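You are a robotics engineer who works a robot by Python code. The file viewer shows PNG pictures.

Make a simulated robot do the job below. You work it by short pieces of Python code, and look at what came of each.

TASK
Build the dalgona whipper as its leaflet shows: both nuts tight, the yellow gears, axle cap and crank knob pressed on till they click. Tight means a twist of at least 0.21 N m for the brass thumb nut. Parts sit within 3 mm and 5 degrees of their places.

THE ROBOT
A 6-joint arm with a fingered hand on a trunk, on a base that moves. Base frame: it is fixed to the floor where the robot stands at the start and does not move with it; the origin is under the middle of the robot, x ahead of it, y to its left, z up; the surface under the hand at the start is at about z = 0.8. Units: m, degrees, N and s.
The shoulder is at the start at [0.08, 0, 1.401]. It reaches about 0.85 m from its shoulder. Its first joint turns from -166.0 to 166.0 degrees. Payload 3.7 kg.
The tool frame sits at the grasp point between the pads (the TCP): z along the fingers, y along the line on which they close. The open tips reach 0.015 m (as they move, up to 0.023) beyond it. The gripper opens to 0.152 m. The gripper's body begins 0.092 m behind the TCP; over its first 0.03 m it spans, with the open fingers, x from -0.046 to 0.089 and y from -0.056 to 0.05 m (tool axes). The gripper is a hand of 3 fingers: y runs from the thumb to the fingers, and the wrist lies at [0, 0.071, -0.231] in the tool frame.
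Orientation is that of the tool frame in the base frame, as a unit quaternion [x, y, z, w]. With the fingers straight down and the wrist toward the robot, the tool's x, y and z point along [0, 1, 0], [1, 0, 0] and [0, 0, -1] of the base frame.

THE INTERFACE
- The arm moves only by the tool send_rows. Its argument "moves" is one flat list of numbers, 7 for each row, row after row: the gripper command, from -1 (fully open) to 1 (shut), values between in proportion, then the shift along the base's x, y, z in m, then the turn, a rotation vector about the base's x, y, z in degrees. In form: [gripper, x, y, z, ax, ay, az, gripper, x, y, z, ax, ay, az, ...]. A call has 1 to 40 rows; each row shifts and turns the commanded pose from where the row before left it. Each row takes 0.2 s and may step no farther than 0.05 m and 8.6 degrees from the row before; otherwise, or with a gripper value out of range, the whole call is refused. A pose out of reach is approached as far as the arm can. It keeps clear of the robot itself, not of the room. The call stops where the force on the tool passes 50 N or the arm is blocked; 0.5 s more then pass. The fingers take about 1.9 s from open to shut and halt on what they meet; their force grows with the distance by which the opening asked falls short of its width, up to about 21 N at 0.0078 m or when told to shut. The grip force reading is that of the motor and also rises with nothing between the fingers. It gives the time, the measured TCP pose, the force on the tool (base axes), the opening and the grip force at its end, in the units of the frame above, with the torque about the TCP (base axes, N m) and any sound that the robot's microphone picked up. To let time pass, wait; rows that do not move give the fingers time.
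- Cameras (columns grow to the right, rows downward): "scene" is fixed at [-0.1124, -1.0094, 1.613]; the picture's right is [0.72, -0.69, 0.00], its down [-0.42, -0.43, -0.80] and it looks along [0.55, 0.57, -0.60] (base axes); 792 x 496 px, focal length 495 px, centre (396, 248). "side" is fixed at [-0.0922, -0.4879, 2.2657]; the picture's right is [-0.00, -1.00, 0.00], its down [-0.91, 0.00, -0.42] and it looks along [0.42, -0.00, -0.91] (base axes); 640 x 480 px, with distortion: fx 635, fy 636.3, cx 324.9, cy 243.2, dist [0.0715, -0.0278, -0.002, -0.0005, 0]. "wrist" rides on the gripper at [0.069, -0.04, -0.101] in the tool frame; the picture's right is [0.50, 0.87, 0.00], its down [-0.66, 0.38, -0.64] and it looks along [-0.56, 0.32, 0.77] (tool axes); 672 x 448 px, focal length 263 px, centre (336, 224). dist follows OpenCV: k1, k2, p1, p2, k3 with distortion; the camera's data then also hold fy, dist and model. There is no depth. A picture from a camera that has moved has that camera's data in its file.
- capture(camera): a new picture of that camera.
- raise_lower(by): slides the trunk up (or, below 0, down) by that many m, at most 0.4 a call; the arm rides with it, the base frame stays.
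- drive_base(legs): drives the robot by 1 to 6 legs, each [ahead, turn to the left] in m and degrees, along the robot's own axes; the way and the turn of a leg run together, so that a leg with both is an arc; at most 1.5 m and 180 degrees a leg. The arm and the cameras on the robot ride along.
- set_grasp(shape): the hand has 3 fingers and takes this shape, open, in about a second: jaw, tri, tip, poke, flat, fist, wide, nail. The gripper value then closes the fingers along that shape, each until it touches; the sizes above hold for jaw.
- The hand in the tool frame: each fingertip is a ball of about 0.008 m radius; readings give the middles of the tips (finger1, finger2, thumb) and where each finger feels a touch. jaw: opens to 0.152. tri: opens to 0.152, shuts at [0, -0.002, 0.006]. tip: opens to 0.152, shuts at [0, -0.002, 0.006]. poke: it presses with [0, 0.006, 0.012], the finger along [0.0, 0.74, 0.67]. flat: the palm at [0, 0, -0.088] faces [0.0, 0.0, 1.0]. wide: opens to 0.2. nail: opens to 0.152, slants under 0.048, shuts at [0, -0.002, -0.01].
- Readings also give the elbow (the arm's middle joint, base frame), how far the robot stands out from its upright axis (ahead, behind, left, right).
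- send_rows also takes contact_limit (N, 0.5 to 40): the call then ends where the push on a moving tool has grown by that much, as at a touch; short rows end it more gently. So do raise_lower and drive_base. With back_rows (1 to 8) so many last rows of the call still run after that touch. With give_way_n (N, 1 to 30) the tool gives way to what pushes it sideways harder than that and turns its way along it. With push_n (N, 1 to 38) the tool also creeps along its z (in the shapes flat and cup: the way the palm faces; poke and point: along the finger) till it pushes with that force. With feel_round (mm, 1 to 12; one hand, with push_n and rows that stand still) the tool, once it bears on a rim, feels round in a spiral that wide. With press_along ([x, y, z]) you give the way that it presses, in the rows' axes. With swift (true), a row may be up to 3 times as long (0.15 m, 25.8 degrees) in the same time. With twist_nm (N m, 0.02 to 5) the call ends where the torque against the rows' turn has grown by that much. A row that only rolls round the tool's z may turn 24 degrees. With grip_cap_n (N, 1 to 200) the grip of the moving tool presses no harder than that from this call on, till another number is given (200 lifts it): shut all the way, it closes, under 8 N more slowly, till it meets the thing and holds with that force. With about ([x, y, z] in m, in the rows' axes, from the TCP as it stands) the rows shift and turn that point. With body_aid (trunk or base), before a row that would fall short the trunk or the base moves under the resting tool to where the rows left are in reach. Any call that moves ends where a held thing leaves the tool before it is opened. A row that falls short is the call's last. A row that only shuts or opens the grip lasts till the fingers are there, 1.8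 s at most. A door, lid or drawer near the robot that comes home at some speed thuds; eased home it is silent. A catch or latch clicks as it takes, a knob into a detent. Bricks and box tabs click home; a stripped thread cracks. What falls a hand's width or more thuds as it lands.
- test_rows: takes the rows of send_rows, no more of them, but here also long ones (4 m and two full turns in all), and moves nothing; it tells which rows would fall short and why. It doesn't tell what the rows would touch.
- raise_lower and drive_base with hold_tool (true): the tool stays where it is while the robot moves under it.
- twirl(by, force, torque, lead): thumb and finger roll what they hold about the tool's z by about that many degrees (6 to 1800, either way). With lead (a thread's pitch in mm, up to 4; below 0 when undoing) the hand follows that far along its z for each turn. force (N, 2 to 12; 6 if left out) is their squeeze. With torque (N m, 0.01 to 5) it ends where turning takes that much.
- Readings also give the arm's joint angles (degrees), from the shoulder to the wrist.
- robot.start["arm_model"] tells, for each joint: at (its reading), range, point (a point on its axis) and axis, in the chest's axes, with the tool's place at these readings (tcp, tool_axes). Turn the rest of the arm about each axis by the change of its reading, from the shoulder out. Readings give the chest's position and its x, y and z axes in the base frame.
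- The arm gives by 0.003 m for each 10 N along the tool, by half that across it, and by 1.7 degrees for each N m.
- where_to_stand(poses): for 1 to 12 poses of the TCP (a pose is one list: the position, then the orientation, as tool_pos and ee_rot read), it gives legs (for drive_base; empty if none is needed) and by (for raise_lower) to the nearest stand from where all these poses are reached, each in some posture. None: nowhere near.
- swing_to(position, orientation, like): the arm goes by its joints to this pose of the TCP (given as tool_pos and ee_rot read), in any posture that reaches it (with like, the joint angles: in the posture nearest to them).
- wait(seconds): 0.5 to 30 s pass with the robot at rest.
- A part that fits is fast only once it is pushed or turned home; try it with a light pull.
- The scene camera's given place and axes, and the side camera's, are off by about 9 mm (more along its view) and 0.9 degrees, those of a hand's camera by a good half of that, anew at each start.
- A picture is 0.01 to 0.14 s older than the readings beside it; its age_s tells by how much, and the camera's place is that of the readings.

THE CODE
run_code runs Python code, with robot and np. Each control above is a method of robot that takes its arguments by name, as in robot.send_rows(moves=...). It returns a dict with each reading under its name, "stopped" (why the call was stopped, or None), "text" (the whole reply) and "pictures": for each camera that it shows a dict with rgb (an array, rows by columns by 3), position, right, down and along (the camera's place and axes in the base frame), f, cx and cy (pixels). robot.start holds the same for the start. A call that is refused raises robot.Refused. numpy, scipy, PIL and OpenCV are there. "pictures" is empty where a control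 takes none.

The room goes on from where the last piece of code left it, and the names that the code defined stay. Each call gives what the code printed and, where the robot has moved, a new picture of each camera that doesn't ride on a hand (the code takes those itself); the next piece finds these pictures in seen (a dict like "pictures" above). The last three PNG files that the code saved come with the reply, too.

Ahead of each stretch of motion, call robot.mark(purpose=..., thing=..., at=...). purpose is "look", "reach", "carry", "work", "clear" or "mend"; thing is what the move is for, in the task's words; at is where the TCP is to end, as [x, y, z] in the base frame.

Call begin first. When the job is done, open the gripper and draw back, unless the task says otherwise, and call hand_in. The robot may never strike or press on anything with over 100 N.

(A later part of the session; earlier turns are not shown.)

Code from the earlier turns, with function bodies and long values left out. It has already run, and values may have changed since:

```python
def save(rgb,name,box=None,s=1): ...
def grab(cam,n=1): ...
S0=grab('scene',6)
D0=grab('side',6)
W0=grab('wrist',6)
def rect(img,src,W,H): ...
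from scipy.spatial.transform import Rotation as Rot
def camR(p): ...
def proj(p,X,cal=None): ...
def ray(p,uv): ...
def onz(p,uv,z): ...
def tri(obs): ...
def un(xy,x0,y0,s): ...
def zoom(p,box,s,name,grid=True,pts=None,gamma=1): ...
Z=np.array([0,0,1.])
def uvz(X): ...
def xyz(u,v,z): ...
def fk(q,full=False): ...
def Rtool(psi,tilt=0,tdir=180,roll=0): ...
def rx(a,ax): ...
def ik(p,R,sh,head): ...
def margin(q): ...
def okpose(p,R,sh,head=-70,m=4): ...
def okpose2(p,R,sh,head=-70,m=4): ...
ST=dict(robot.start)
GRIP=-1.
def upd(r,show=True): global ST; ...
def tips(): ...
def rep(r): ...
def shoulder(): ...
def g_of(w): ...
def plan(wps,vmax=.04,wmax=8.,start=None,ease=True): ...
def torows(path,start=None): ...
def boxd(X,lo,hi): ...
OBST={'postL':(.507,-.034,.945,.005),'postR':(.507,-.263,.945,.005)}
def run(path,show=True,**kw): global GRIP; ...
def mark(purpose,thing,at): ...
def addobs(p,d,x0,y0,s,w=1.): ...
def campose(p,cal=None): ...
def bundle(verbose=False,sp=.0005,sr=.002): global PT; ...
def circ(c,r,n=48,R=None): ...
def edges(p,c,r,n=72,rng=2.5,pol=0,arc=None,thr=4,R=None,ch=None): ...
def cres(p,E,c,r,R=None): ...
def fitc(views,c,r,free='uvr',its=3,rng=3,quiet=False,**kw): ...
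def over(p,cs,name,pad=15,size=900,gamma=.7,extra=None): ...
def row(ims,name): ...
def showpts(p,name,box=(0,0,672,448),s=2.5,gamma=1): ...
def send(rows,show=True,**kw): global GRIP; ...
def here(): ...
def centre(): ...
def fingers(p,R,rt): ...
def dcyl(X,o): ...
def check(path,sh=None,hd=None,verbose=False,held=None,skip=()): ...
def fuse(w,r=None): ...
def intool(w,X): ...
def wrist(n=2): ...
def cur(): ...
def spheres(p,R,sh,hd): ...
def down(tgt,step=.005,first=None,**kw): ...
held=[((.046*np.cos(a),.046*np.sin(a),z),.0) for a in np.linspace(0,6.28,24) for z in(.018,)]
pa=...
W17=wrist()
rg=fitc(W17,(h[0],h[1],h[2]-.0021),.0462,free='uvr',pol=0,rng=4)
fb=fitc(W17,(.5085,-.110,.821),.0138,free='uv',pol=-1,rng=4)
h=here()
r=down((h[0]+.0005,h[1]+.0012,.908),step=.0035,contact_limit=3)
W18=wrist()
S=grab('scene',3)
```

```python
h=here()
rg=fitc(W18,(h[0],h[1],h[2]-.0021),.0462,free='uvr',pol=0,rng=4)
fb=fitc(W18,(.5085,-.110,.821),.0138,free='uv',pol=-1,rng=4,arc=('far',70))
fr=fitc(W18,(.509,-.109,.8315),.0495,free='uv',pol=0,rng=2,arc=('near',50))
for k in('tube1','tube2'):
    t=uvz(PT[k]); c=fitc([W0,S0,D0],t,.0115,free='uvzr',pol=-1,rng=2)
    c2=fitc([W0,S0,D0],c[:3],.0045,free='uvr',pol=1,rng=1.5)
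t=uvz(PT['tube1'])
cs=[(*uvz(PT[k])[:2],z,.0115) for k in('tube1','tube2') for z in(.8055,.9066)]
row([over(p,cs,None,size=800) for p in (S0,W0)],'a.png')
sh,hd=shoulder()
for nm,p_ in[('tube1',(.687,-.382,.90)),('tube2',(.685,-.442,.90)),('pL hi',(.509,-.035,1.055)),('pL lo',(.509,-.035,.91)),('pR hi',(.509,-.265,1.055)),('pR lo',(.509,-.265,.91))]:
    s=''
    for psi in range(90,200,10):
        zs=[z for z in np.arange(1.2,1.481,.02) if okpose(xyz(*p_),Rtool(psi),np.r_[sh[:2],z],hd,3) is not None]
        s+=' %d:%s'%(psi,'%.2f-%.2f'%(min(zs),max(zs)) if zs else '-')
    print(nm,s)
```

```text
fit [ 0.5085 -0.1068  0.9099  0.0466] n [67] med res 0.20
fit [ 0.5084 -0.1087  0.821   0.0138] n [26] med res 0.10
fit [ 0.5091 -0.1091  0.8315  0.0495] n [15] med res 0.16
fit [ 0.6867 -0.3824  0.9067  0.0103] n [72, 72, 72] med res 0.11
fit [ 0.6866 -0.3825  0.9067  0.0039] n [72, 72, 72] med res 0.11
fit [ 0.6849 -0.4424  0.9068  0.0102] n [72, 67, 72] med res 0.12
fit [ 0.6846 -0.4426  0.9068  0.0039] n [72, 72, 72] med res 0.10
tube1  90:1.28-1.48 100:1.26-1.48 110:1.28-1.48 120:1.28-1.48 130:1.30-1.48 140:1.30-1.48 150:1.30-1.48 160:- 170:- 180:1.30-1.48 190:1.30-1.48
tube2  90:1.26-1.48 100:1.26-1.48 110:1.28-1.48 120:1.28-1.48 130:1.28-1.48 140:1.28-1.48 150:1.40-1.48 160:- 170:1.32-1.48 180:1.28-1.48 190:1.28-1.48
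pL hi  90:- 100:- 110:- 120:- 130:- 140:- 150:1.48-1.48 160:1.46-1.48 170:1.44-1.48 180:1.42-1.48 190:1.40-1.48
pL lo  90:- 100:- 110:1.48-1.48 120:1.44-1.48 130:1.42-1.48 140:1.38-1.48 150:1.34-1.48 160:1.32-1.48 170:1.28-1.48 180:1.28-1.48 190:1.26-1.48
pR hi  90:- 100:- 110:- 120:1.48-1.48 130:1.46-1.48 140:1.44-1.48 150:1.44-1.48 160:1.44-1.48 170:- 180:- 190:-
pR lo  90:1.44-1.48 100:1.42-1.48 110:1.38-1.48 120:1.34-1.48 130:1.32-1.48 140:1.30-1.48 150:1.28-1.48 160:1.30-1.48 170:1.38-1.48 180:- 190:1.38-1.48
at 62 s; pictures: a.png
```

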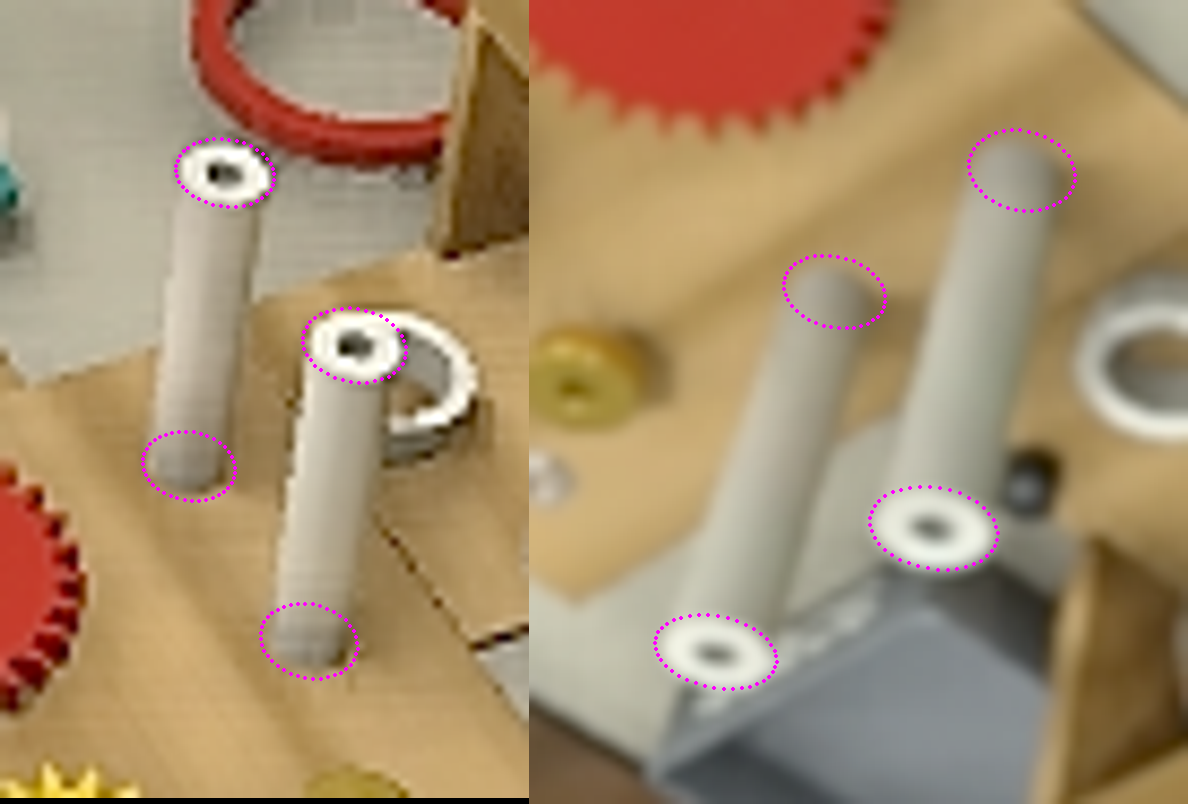

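```python
mark('carry','red ring',(.5087,-.1088,.912))
send([(None,(0,-.0018,0))])
W=wrist(); h=here()
rg=fitc(W,(h[0],h[1],h[2]-.0021),.0462,free='uvr',pol=0,rng=4)
fb=fitc(W,(.5085,-.110,.821),.0138,free='uv',pol=-1,rng=4,arc=('far',70))
OBST['cup']=(.509,-.109,.911,.0465); OBST['tube1']=(.6867,-.3824,.907,.01); OBST['tube2']=(.6848,-.4425,.907,.01)
T1=np.array([.6867,-.3824])
GR=GRIP; GRIP=g_of(.106)
pa=plan([((.509,-.109,.932),None),((.545,-.15,.955),Rtool(176,5),g_of(.09)),((.61,-.27,.95),Rtool(155,10),g_of(.045)),((.665,-.36,.932),Rtool(146,8),g_of(.04)),((*T1,.924),Rtool(145))],vmax=.035,wmax=6)
GRIP=GR
check(pa,verbose=True)
```

```text
t 62.7 stop None | uvz [ 0.5098 -0.1093  0.9129] psi -173.9 zaxis [ 0.003  0.001 -1.   ] F [-0.1 -0.3  2.4] T [ 0.013 -0.006  0.03 ] w 0.0851 gf 12.3 q [-84.7, 4.1, 0.0, 133.4, -18.4, -100.4, -160.8] ch 1.310
    fingertips: [[0.0441, 0.0246, 0.0055], [-0.0439, 0.0246, 0.0066], [-0.0002, -0.0509, 0.0064]]
    touch: [[0.04, 0.0218, 0.0056], [-0.0389, 0.0222, 0.0058], [0.0007, -0.046, 0.0059]]
    joints allow a turn about the tool's z of: [40.0, -10.0]
fit [ 0.5094 -0.1089  0.9098  0.0467] n [66] med res 0.21
fit [ 0.5087 -0.1092  0.821   0.0138] n [26] med res 0.10
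[ 0.509 -0.109  0.929] [ -84.    6.    0.  136.  -18. -105. -162.] [0.14  0.143 0.01  9.61 ] cup
[ 0.522 -0.123  0.948] [ -83.    8.    0.  138.  -21. -107. -162.] [0.129 0.138 0.02  8.177] cup
[ 0.544 -0.148  0.955] [ -78.    9.    0.  138.  -22. -105. -163.] [0.116 0.134 0.027 9.169] cup
[ 0.561 -0.177  0.955] [ -72.    9.    0.  137.  -22. -103. -162.] [0.106 0.132 0.027 9.83 ] cup
[ 0.577 -0.208  0.954] [ -66.    9.    0.  136.  -21. -101. -161.] [ 0.094  0.13   0.025 10.896] postR
[ 0.593 -0.239  0.952] [ -60.   10.    0.  134.  -20.  -98. -160.] [ 0.083  0.128  0.033 11.784] postR
[ 0.609 -0.269  0.95 ] [ -55.   10.    0.  132.  -19.  -96. -159.] [ 0.072  0.126  0.053 13.145] postR
[ 0.626 -0.299  0.946] [ -50.   13.    0.  127.  -17.  -94. -160.] [ 0.058  0.123  0.068 12.479] tube1
[ 0.644 -0.328  0.94 ] [ -45.   15.    0.  122.  -16.  -92. -160.] [ 0.048  0.122  0.037 12.175] tube1
[ 0.662 -0.356  0.933] [ -41.   18.    0.  116.  -15.  -89. -159.] [ 0.038  0.124  0.014 12.686] tube1
[ 0.679 -0.375  0.927] [ -40.   24.    0.  106.  -15.  -90. -161.] [ 0.018  0.133  0.008 11.381] tube1
[ 0.687 -0.382  0.924] [ -39.   27.    0.  101.  -15.  -91. -161.] [ 0.005  0.141  0.012 10.871] tube1
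rows 12 min shelf,table,obst,margin [0.005 0.122 0.008 8.177] {'tube1': 0.008, 'cup': 0.01} max dq [6. 6. 0. 9. 3. 3. 1.] end q [ -39.   27.    0.  101.  -15.  -91. -161.]
at 63 s; pictures: scene, side
```

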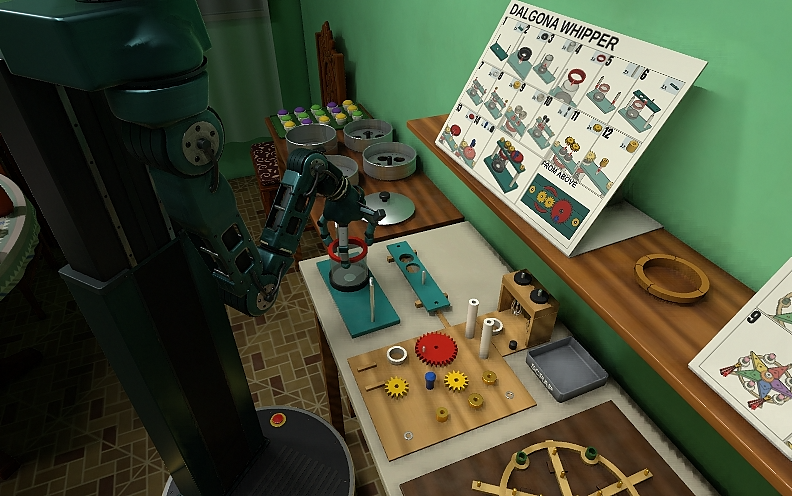

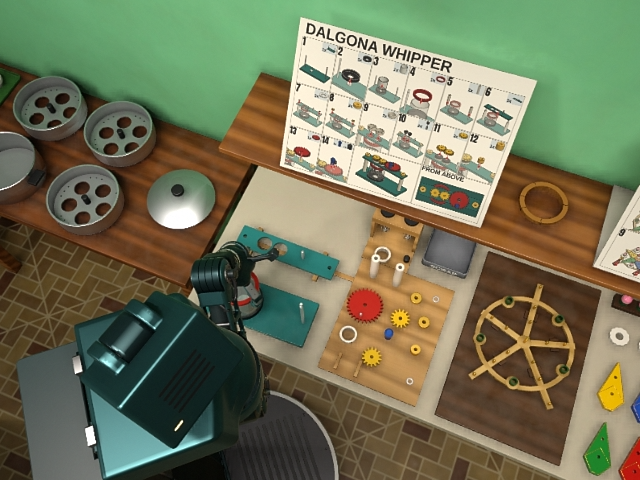

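```python
mark('clear','red ring',(.509,-.109,.935))
send([(g_of(.106),(0,0,0))],show=False)
pa=plan([((.509,-.109,.932),None),((.545,-.15,.957),Rtool(176,5),g_of(.085)),((.61,-.27,.955),Rtool(155,10),g_of(.04)),((.665,-.36,.94),Rtool(146,10),g_of(.04)),((*T1,.928),Rtool(145,7))],vmax=.035,wmax=6)
check(pa)
mark('reach','white spacer',(*T1,.905))
run(pa)
W19=wrist(); h=here()
c=fitc(W19,(*T1,.9067),.0098,free='uvr',pol=-1,rng=5); c2=fitc(W19,c[:3],.0045,free='uvr',pol=1,rng=3); print(h,intool(W19,c))
showpts(W19,'a.png')
```

```text
rows 12 min shelf,table,obst,margin [0.022 0.122 0.009 7.775] {'tube1': 0.012, 'cup': 0.009} max dq [6. 4. 0. 8. 3. 3. 1.] end q [ -38.   22.    0.  108.  -14.  -86. -160.]
t 66.9 stop None | uvz [ 0.6856 -0.381   0.9285] psi 144.6 zaxis [ 0.126  0.004 -0.992] F [-0.5 -0.2 -0.7] T [-0.004  0.009  0.   ] w 0.0395 gf 0.0 q [-38.7, 22.2, 0.0, 108.2, -14.0, -86.4, -159.2] ch 1.310
    fingertips: [[0.0237, 0.0135, 0.0068], [-0.0241, 0.0144, 0.0064], [-0.0002, -0.0283, 0.006]]
    joints allow a turn about the tool's z of: [60.0, -10.0]
fit [ 0.686  -0.382   0.9067  0.01  ] n [54] med res 0.10
fit [ 0.6861 -0.3819  0.9067  0.0043] n [72] med res 0.09
[ 0.6862 -0.3813  0.9284] [0.0023 0.002  0.0215]
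at 67 s; pictures: scene, side, a.png
```

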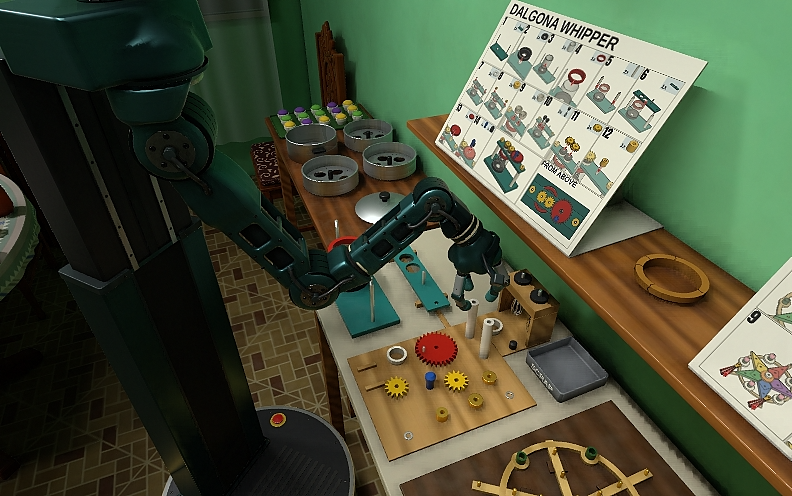

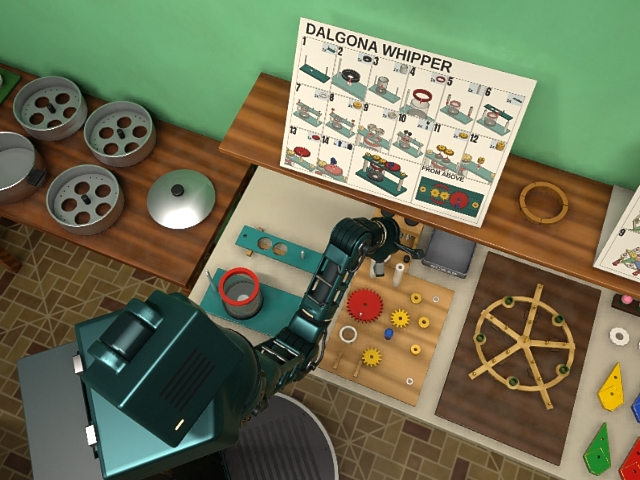

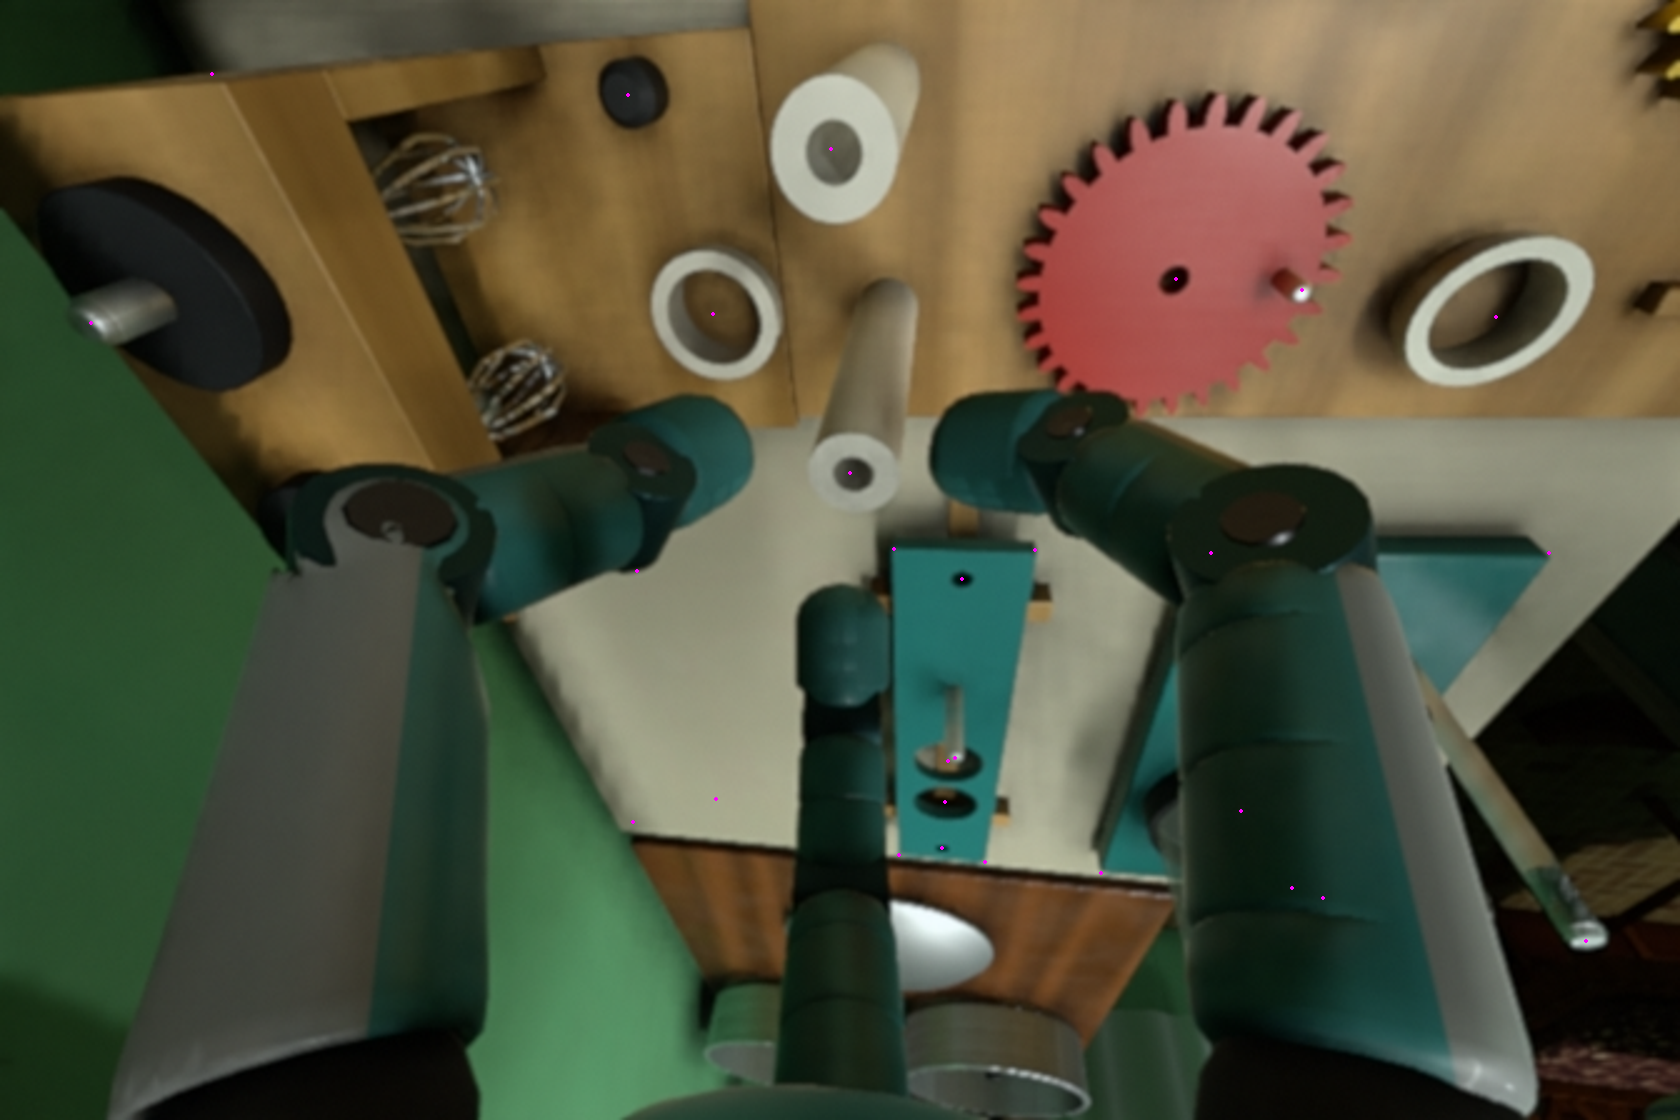

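```python
addobs(W19,{'tube1':(854,473),'tube2':(834,152),'whisk2':(88,322),'red':(1174,280),'crankpin':(1302,294),'br_hR':(962,579),'br_fr':(893,548),'br_nr':(1036,549),'axle':(955,758),'br_hL':(942,848),'br_H1':(945,802),'b_nr':(1550,553),'postR':(1588,941),'br_nl':(986,861),'br_fl':(900,856)},0,0,2.5,.7)
def dorot(R):
    return tuple(uvz(Rot.from_matrix(R@cur()[1].T).as_rotvec(degrees=True)))
pa=plan([((c[0],c[1],.914),Rtool(145)),((c[0],c[1],.904),None)],vmax=.008,wmax=3.5)
run(pa)
W20=wrist(); h=here()
c=fitc(W20,(*T1,.9067),.010,free='uvr',pol=-1,rng=5); c2=fitc(W20,c[:3],.0044,free='uvr',pol=1,rng=3); print(h,intool(W20,c2),centre())
over(W20,[c,c2,(c[0],c[1],.8055,.01)],'a.png',pad=60)
```

```text
t 68.2 stop None | uvz [ 0.6854 -0.3808  0.9033] psi 145.3 zaxis [ 0.002 -0.006 -1.   ] F [-0.7 -0.5 -0.1] T [-0.026  0.012  0.01 ] w 0.0395 gf 0.0 q [-39.6, 24.6, 0.0, 99.8, -15.7, -86.9, -160.1] ch 1.310
    fingertips: [[0.0237, 0.0135, 0.0068], [-0.0241, 0.0144, 0.0064], [-0.0002, -0.0283, 0.006]]
    joints allow a turn about the tool's z of: [70.0, -10.0]
fit [ 0.6858 -0.3811  0.9067  0.0102] n [57] med res 0.10
fit [ 0.6857 -0.3813  0.9067  0.0043] n [72] med res 0.10
[ 0.6852 -0.381   0.9032] [-0.0001 -0.0006 -0.0035] (array([-0.0005, -0.0004,  0.0064]), np.float64(0.02788858926863386))
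at 68 s; pictures: scene, side, a.png
```

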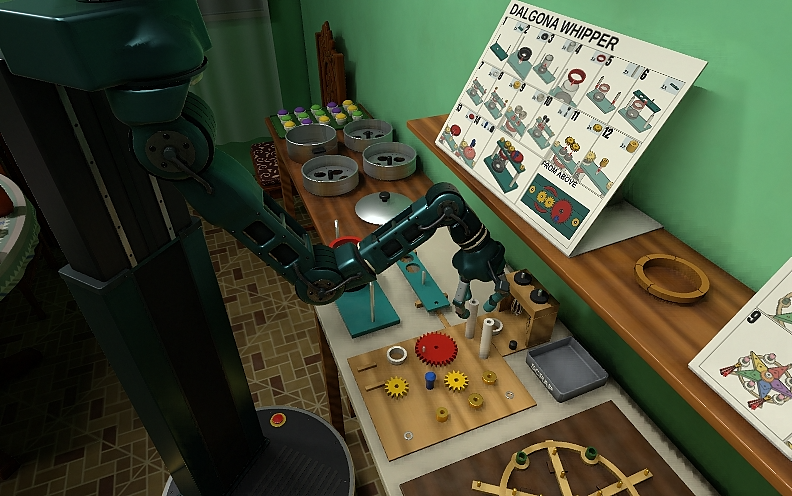

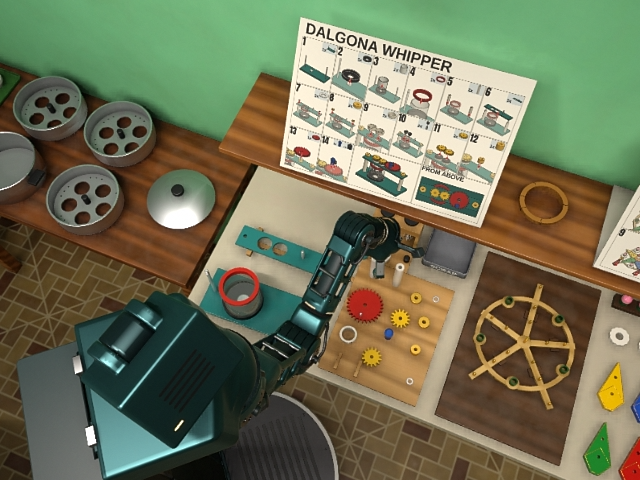

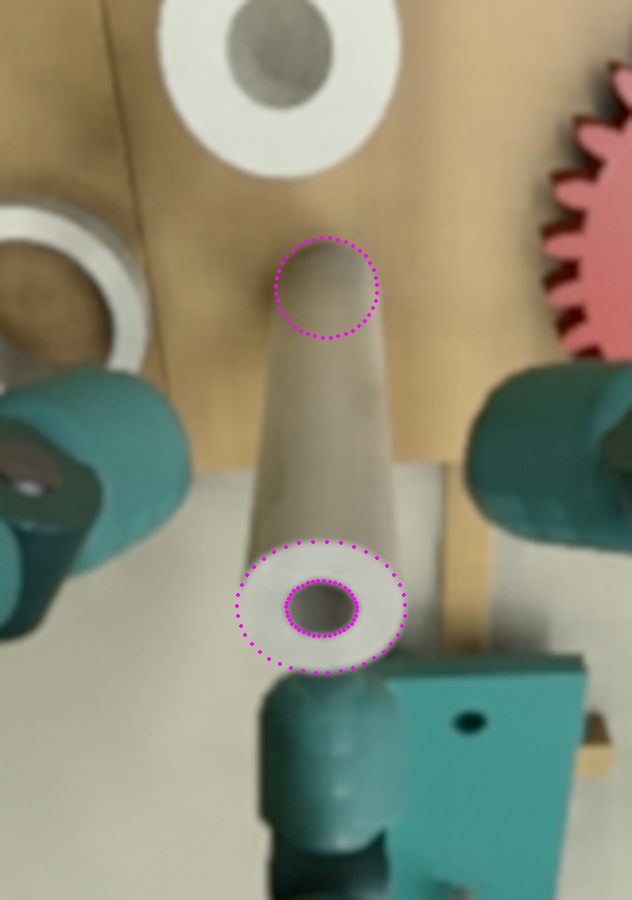

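```python
send([(1,(0,0,0))],grip_cap_n=14)
W21=wrist(); h=here()
c=fitc(W21,(c[0],c[1],.9067),.0043,free='uvr',pol=1,rng=3); print(h,intool(W21,c),centre())
cb=fitc(W21,(c[0],c[1],.8055),.010,free='uv',pol=0,rng=2,arc=('near',90),thr=2); print(intool(W21,cb))
over(W21,[c,cb],'a.png',pad=40)
del OBST['tube1']
TL=h[2]-.8055
held=[((0,0,z),.01) for z in np.linspace(0,TL-.01,8)]
pa=plan([((.684,-.381,.918),None),((.66,-.372,.93),None),((.605,-.345,.94),Rtool(148))],vmax=.03)
check(pa,held=held)
sh,hd=shoulder()
for dz in(.05,.1,.165): check([(pa[-1][0]+dz*Z,pa[-1][1],1)],sh+dz*Z,hd,held=held)
pb=plan([((.56,-.2,1.09),Rtool(165)),((.512,-.05,1.075),Rtool(172)),((.509,-.035,1.062),None),((.509,-.035,1.048),None)],start=(pa[-1][0]+.165*Z,pa[-1][1]),vmax=.035)
check(pb,sh+.165*Z,hd,True,held=held)
print(ST['trunk travel left (down, up)'])
```

```text
t 70.0 stop None | uvz [ 0.6855 -0.3807  0.9035] psi 145.2 zaxis [ 0.004 -0.005 -1.   ] F [-0.4 -0.3 -0.1] T [ 0.042 -0.027  0.04 ] w 0.016 gf 14.0 q [-39.6, 24.6, 0.0, 99.8, -15.6, -86.8, -160.1] ch 1.310
    mean force: [-0.07, 0.0, 0.27]
    fingertips: [[0.0154, 0.0083, 0.0044], [-0.0112, 0.0058, 0.0058], [-0.0008, -0.0136, 0.0047]]
    touch: [[0.011, 0.0067, 0.0045], [-0.0065, 0.0056, 0.0059], [0.0011, -0.0077, 0.0057]]
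    joints allow a turn about the tool's z of: [70.0, -10.0]
fit [ 0.6828 -0.3824  0.9067  0.0044] n [72] med res 0.10
[ 0.6854 -0.381   0.9034] [ 0.0026  0.0013 -0.0033] (array([0.0027, 0.0008, 0.005 ]), np.float64(0.014777549427222892))
fit [ 0.6821 -0.3829  0.8055  0.01  ] n [29] med res 0.41
[0.0033 0.0021 0.0979]
rows 5 min shelf,table,obst,margin [0.013 0.122 0.035 7.728] {} max dq [1. 3. 0. 7. 0. 5. 1.] end q [ -42.   16.    0.  124.  -16. -102. -164.]
rows 1 min shelf,table,obst,margin [0.042 0.17  0.089 7.728] {} max dq  end q [ -42.   16.    0.  124.  -16. -102. -164.]
rows 1 min shelf,table,obst,margin [0.039 0.219 0.111 7.728] {} max dq  end q [ -42.   16.    0.  124.  -16. -102. -164.]
rows 1 min shelf,table,obst,margin [0.025 0.282 0.132 7.728] {} max dq  end q [ -42.   16.    0.  124.  -16. -102. -164.]
[ 0.6   -0.329  1.103] [ -45.   15.    0.  125.  -16. -103. -164.] [0.028 0.281 0.119 7.965] postR
[ 0.59  -0.296  1.1  ] [ -50.   13.    0.  128.  -17. -103. -163.] [0.037 0.279 0.098 8.708] postR
[ 0.58  -0.263  1.096] [ -56.   11.    0.  130.  -18. -104. -162.] [0.045 0.278 0.084 9.789] postR
[ 0.569 -0.23   1.093] [ -62.   10.    0.  131.  -19. -104. -161.] [ 0.054  0.279  0.081 11.166] postR
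[ 0.559 -0.197  1.09 ] [ -68.    9.    0.  131.  -21. -104. -159.] [ 0.063  0.28   0.09  11.246] postR
[ 0.548 -0.164  1.087] [ -74.    8.    0.  131.  -24. -104. -156.] [ 0.073  0.281  0.081 10.544] cup
[ 0.537 -0.131  1.085] [ -81.    9.    0.  130.  -27. -105. -152.] [0.084 0.283 0.076 9.744] cup
[ 0.527 -0.099  1.083] [ -87.   10.    0.  128.  -30. -106. -149.] [0.094 0.284 0.071 9.175] postL
[ 0.517 -0.066  1.078] [ -93.   11.    0.  125.  -32. -106. -145.] [0.104 0.286 0.046 9.213] postL
[ 0.509 -0.036  1.065] [ -98.   12.    0.  120.  -33. -104. -141.] [ 0.113  0.289  0.025 11.06 ] postL
[ 0.509 -0.035  1.048] [ -98.   10.    0.  118.  -33. -101. -138.] [ 0.116  0.286  0.008 14.131] postL
rows 11 min shelf,table,obst,margin [0.028 0.278 0.008 7.965] {'postL': 0.008} max dq [7. 2. 0. 5. 3. 3. 5.] end q [ -98.   10.    0.  118.  -33. -101. -138.]
[-0.671, 0.169]
at 70 s; pictures: scene, side, a.png
```

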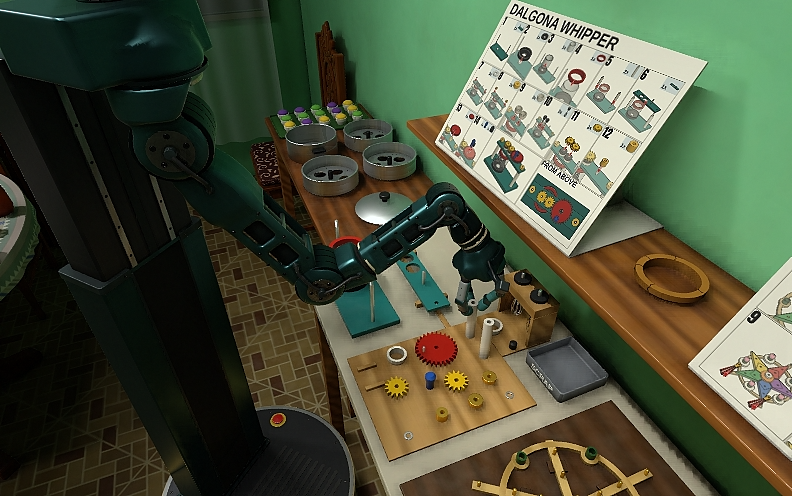

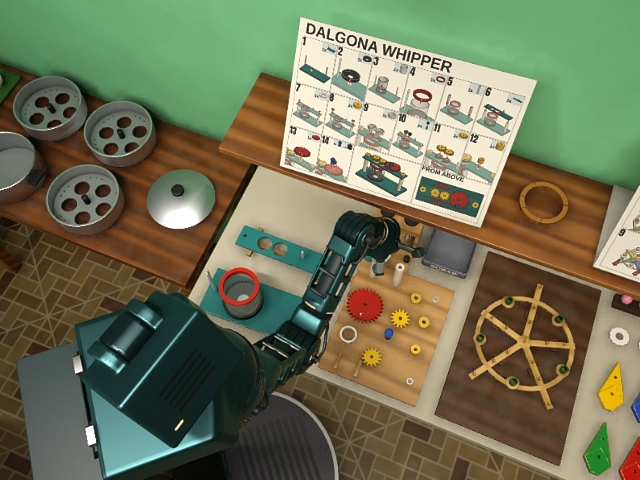

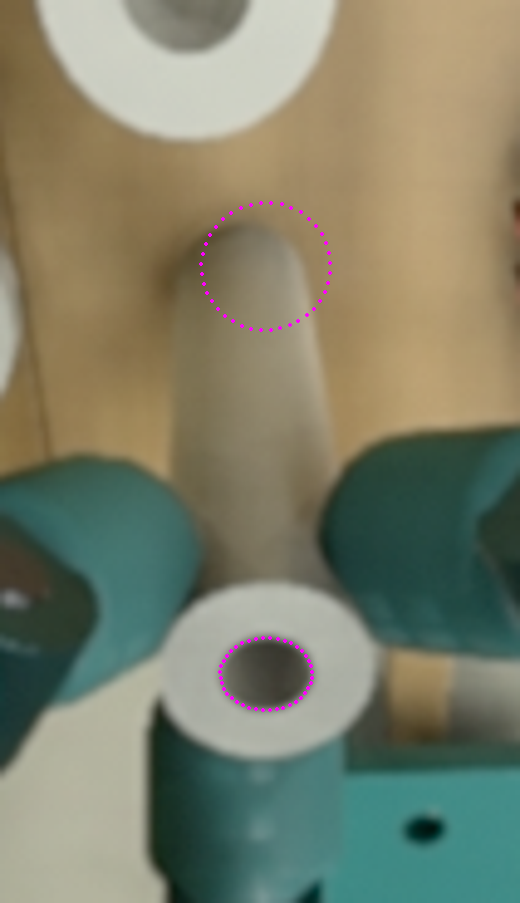

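```python
mark('carry','white spacer',(.509,-.035,.915))
run(pa)
upd(robot.raise_lower(by=.165))
W22=wrist(3); S=grab('scene',3); h=here()
def tpt(w,a): p,R=w['tool']; return uvz(p+R@np.array(a))
c=fitc(W22,tpt(W22,(.0026,.0013,-.0033)),.0043,free='uvr',pol=1,rng=3); print(h,intool(W22,c),centre())
cs=[c,(*tpt(W22,(.0,-.001,.098)),.01),(*c[:3],.01)]
row([over(W22,cs,None,pad=30),over(S,cs,None,pad=12)],'a.png')
```

```text
t 71.5 stop None | uvz [ 0.6041 -0.3461  0.9381] psi 147.6 zaxis [-0.003 -0.003 -1.   ] F [-1.  -0.4 -1. ] T [-0.023 -0.051 -0.02 ] w 0.0163 gf 14.2 q [-42.5, 16.3, 0.0, 123.4, -16.1, -102.2, -163.9] ch 1.310
    fingertips: [[0.0154, 0.0083, 0.0044], [-0.0112, 0.0058, 0.0058], [-0.0008, -0.0136, 0.0047]]
    touch: [[0.0104, 0.0058, 0.005], [-0.0049, 0.0055, 0.0057], [0.0016, -0.0082, 0.0051]]
    joints allow a turn about the tool's z of: [40.0, -10.0]
t 74.0 stop None | uvz [ 0.6041 -0.3461  1.1036] psi 147.6 zaxis [-0.004 -0.001 -1.   ] F [-0.2  0.3 -0.3] T [-0.008  0.05   0.   ] w 0.0163 gf 13.6 q [-42.5, 16.4, 0.0, 123.2, -16.1, -102.2, -163.9] ch 1.475
    fingertips: [[0.0154, 0.0083, 0.0044], [-0.0109, 0.0056, 0.0049], [-0.0008, -0.0136, 0.0047]]
    touch: [[0.0095, 0.0056, 0.0045], [-0.0063, 0.005, 0.0065], [0.0017, -0.0079, 0.0049]]
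fit [ 0.6024 -0.3478  1.1067  0.0043] n [72] med res 0.10
[ 0.6049 -0.3464  1.1034] [ 0.0025  0.0013 -0.0033] (array([0.0029, 0.0006, 0.0047]), np.float64(0.014678059526817739))
at 74 s; pictures: scene, side, a.png
```

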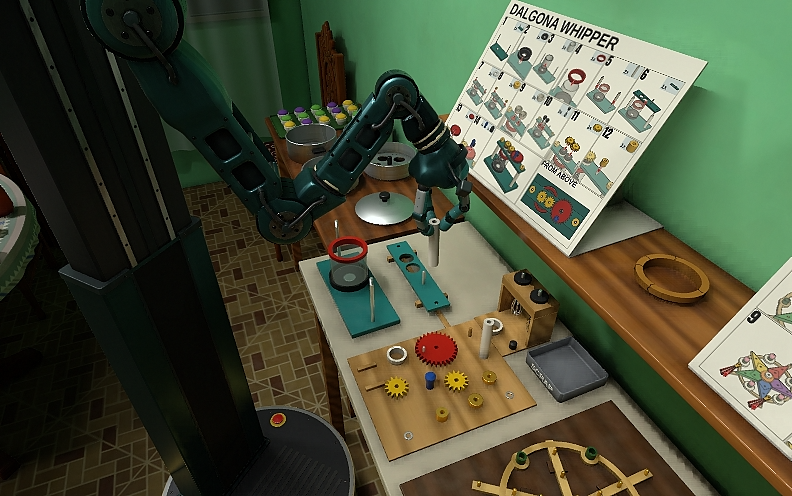

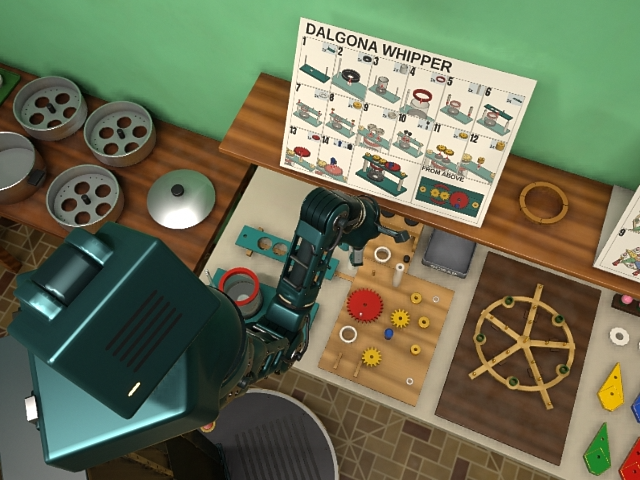

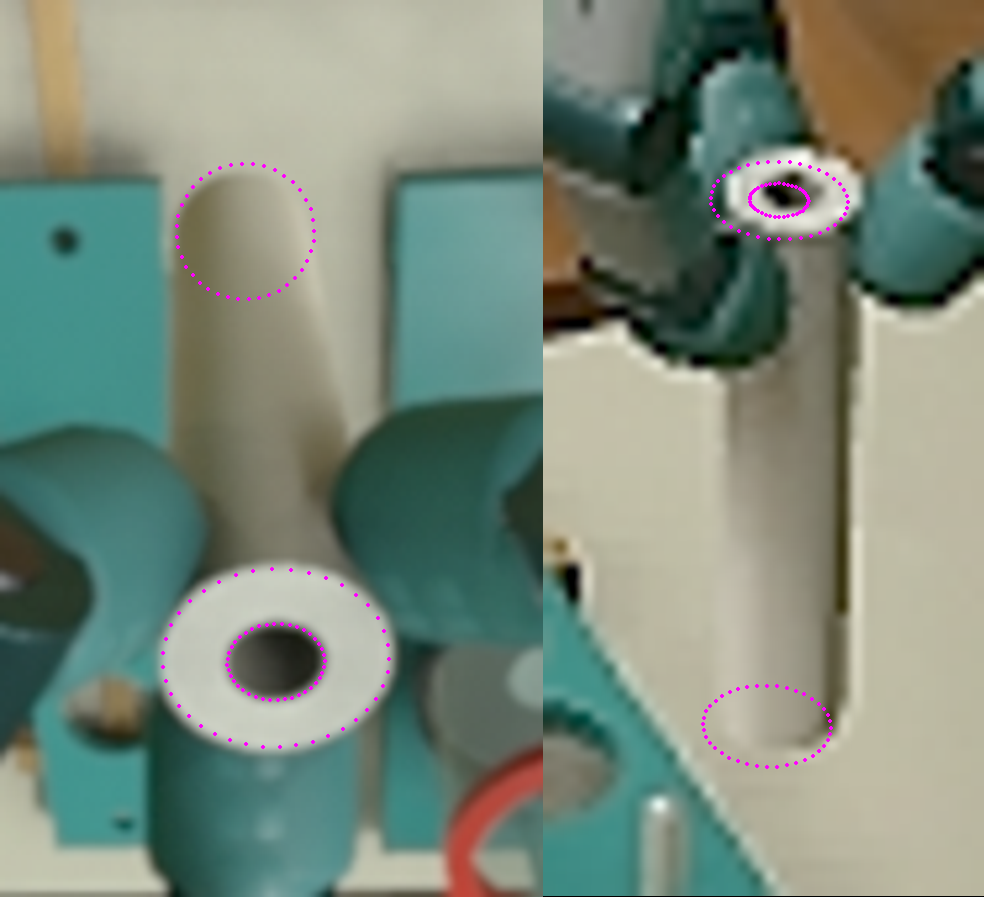

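```python
def tube_axis(w,top0,bot0,L=.1012,show=None):
    c=fitc(w,tpt(w,top0),.0043,free='uv',pol=1,rng=3,quiet=True); top=intool(w,c)
    cb=fitc(w,tpt(w,(bot0[0],bot0[1],top[2]+L)),.0100,free='uv',pol=0,rng=2.5,arc=('near',95),thr=1.5); bot=intool(w,cb)
    if show: over(w,[c,cb,(*c[:3],.01)],show,pad=25)
    print('top',top,'bot',bot); return top,bot
t20,b20=tube_axis(W20,(0,-.0006,-.0035),(0,0))
top,bot=tube_axis(W22,(.0025,.0013,-.0033),(-.001,-.0005),show='a.png')
D=grab('side',2)
row([zoom(S,(455,310,505,365),14,None,pts=proj(S,np.array([xyz(.686,-.382,z) for z in(.8055,.8155,.8255,.8355)]))),zoom(W22,(200,0,420,120),4,None)],'b.png')
```

```text
fit [ 0.6857 -0.3806  0.8055  0.01  ] n [36] med res 0.10
top [-0.0001 -0.0006 -0.0035] bot [-0.0009  0.0003  0.0977]
fit [ 0.6055 -0.3457  1.0055  0.01  ] n [35] med res 0.09
top [ 0.0025  0.0013 -0.0033] bot [-0.0012 -0.0006  0.0979]
at 74 s; pictures: a.png, b.png
```

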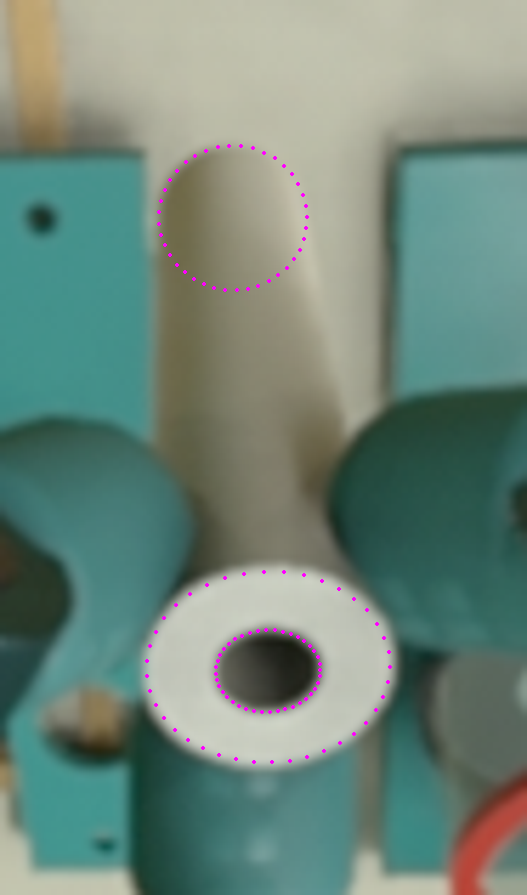

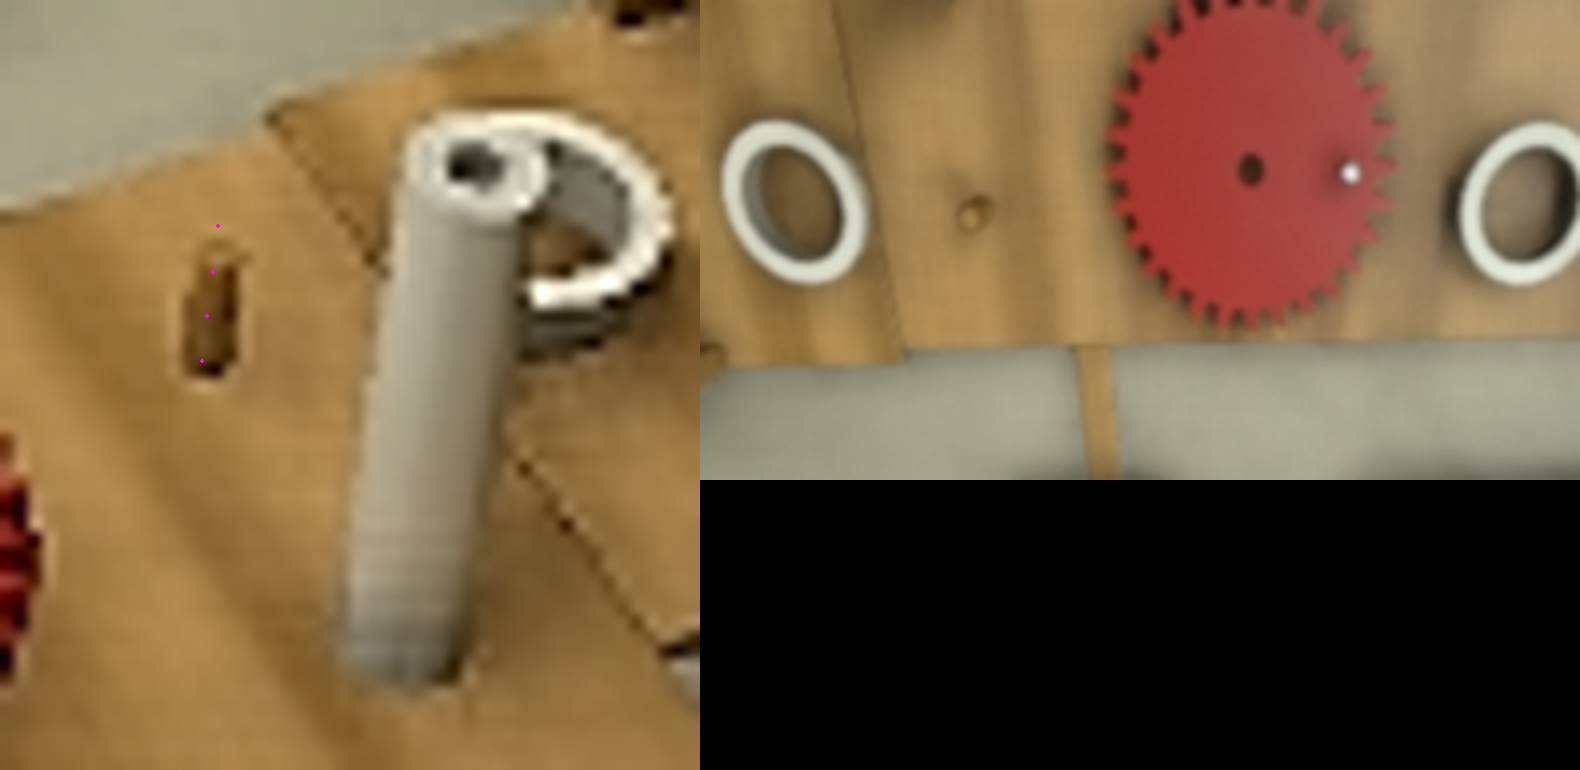

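```python
def align(R,d):
    """turn R so that tool-frame direction d points straight down"""
    w=R@(np.array(d)/np.linalg.norm(d)); ax=np.cross(w,-Z); s=np.linalg.norm(ax)
    return Rot.from_rotvec(ax/max(s,1e-9)*np.arcsin(s)).as_matrix()@R
def tcp_for(R,a,X): return tuple(uvz(xyz(*X)-R@np.array(a)))
RL=align(Rtool(170),bot-top); PL=uvz(PT['postL'])
t=np.array(tcp_for(RL,bot,(PL[0],PL[1],PL[2]+.008)))
pb=plan([((.56,-.2,1.092),Rtool(163)),(t+[.002,-.008,.028],RL)],vmax=.04)
pb+=plan([(t,None)],start=pb[-1][:2],vmax=.012)
check(pb,held=held); run(pb)
W23=wrist(3); h=here()
top,bot=tube_axis(W23,top,bot)
over(W23,[(*tpt(W23,bot),.01),(*PL,.004),(PL[0],PL[1],.8165,.004)],'a.png',pad=30,size=1100)
S=grab('scene',3); over(S,[(*tpt(W23,bot),.01),(*PL,.004)],'b.png',pad=20)
print(tpt(W23,top),tpt(W23,bot))
```

```text
rows 14 min shelf,table,obst,margin [0.029 0.279 0.007 7.286] {'postL': 0.007} max dq [7. 2. 0. 4. 3. 2. 3.] end q [ -99.   12.    0.  115.  -34. -103. -137.]
t 77.3 stop None | uvz [ 0.511  -0.033   1.0473] psi 170.1 zaxis [-0.026 -0.031 -0.999] F [-0.3 -0.5  0. ] T [0.019 0.007 0.03 ] w 0.0156 gf 9.7 q [-98.5, 12.4, 0.0, 114.7, -34.3, -103.0, -137.6] ch 1.475
    fingertips: [[0.0154, 0.0083, 0.0044], [-0.0125, 0.0073, 0.0061], [0.0006, -0.0141, 0.006]]
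    touch: [[0.0101, 0.0064, 0.0041], [-0.0064, 0.006, 0.0056], [0.0008, -0.0092, 0.0065]]
    joints allow a turn about the tool's z of: [20.0, -40.0]
fit [ 0.508  -0.0371  0.9499  0.01  ] n [19] med res 0.44
top [ 0.002   0.0006 -0.0033] bot [0.0011 0.0007 0.098 ]
[ 0.5105 -0.0349  1.0511] [ 0.508  -0.0371  0.9499]
at 77 s; pictures: scene, side, a.png, b.png
```

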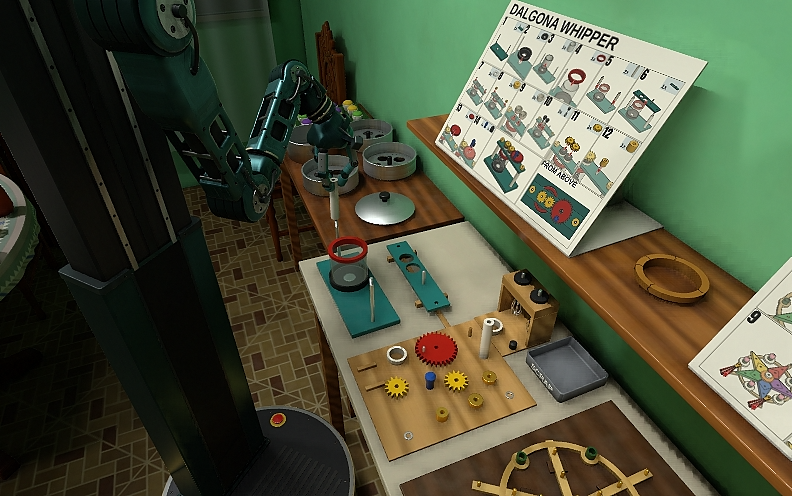

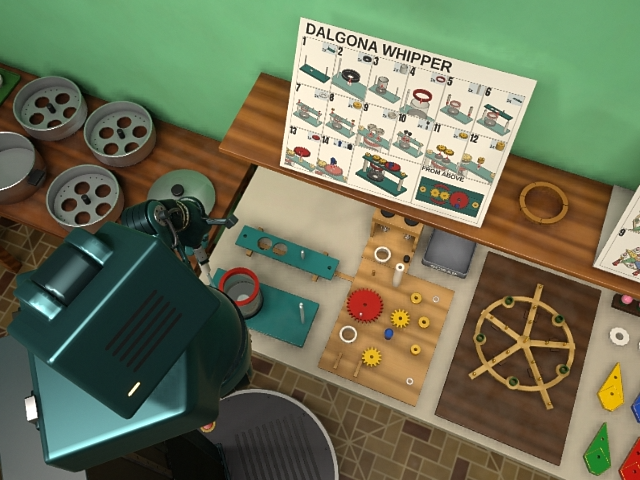

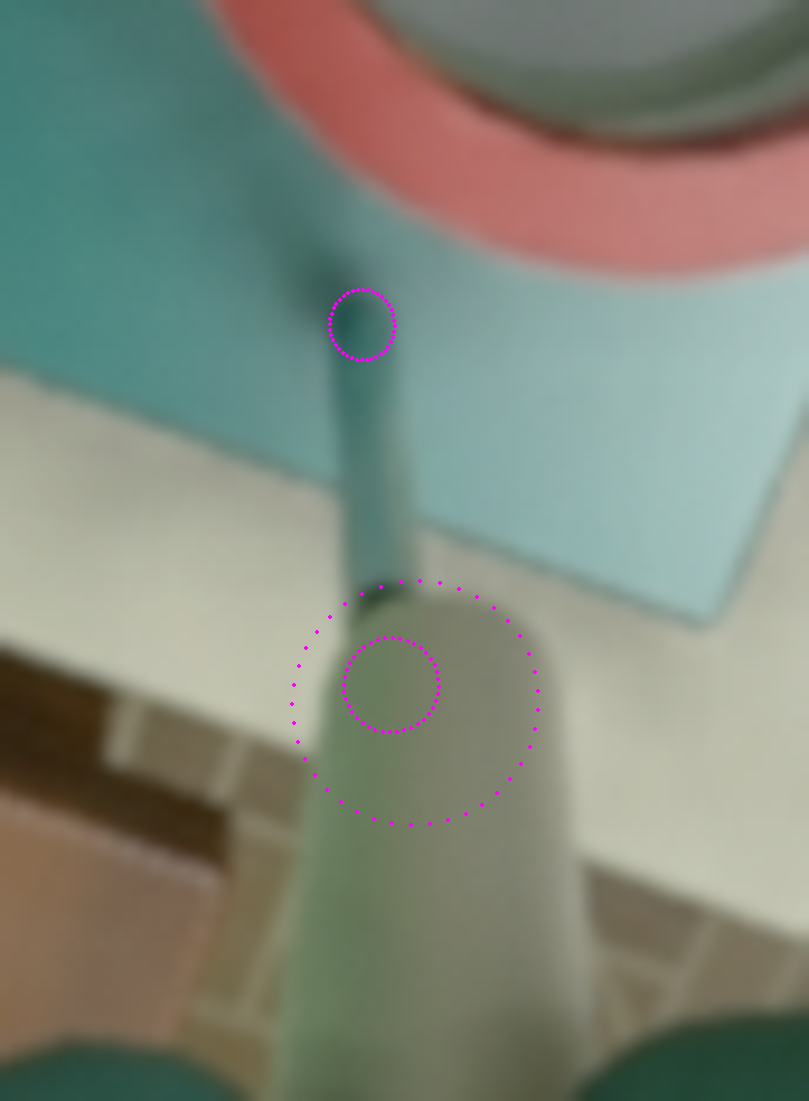

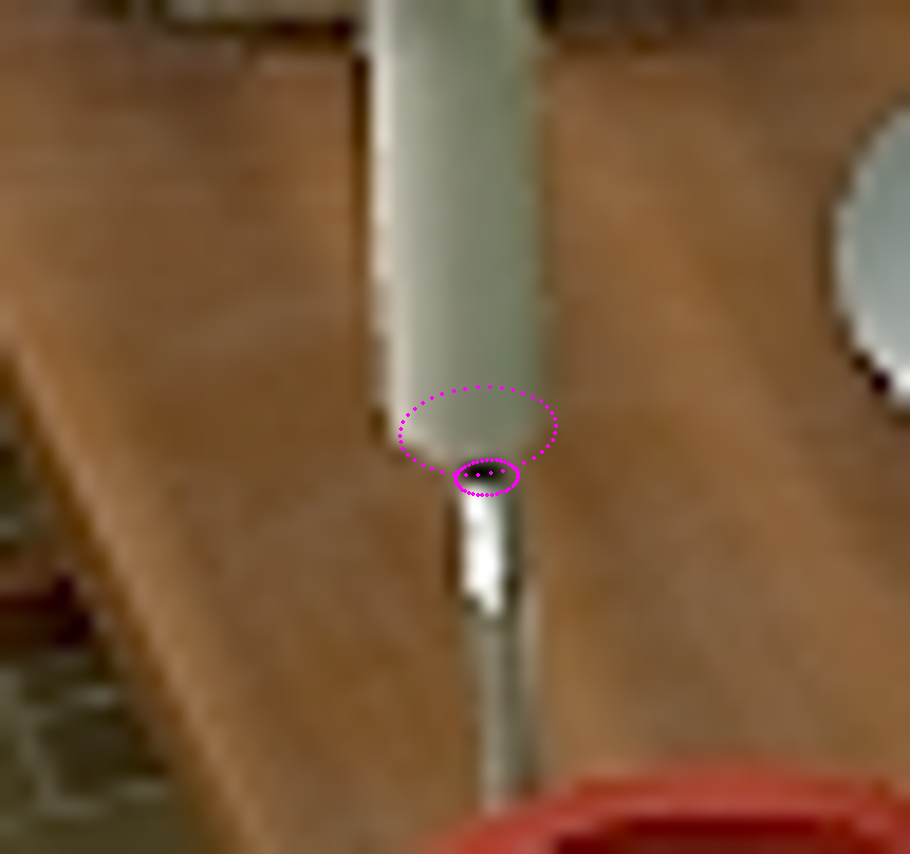

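```python
r=robot.send_rows.__doc__
top,bot=tube_axis(W23,top,bot+np.array([.5,.866,0])*.0022+np.array([-.866,.5,0])*.001,show='a.png')
print(tpt(W23,top),tpt(W23,bot))
cb=fitc(W23,tpt(W23,bot),.01,free='uvr',pol=-1*-1,rng=2,arc=('near',95),thr=1.5)
over(S,[(*tpt(W23,bot),.01),(*PL,.004),(*tpt(W23,top),.01),(PL[0],PL[1],.8165,.004)],'b.png',pad=10,size=1300)
```

```text
fit [ 0.5058 -0.0369  0.95    0.01  ] n [36] med res 0.12
top [ 0.0019  0.0006 -0.0033] bot [0.0013 0.0029 0.0979]
[ 0.5105 -0.0349  1.0511] [ 0.5058 -0.0369  0.95  ]
fit [ 0.5058 -0.0371  0.95    0.0098] n [32] med res 0.10
at 77 s; pictures: a.png, b.png
```

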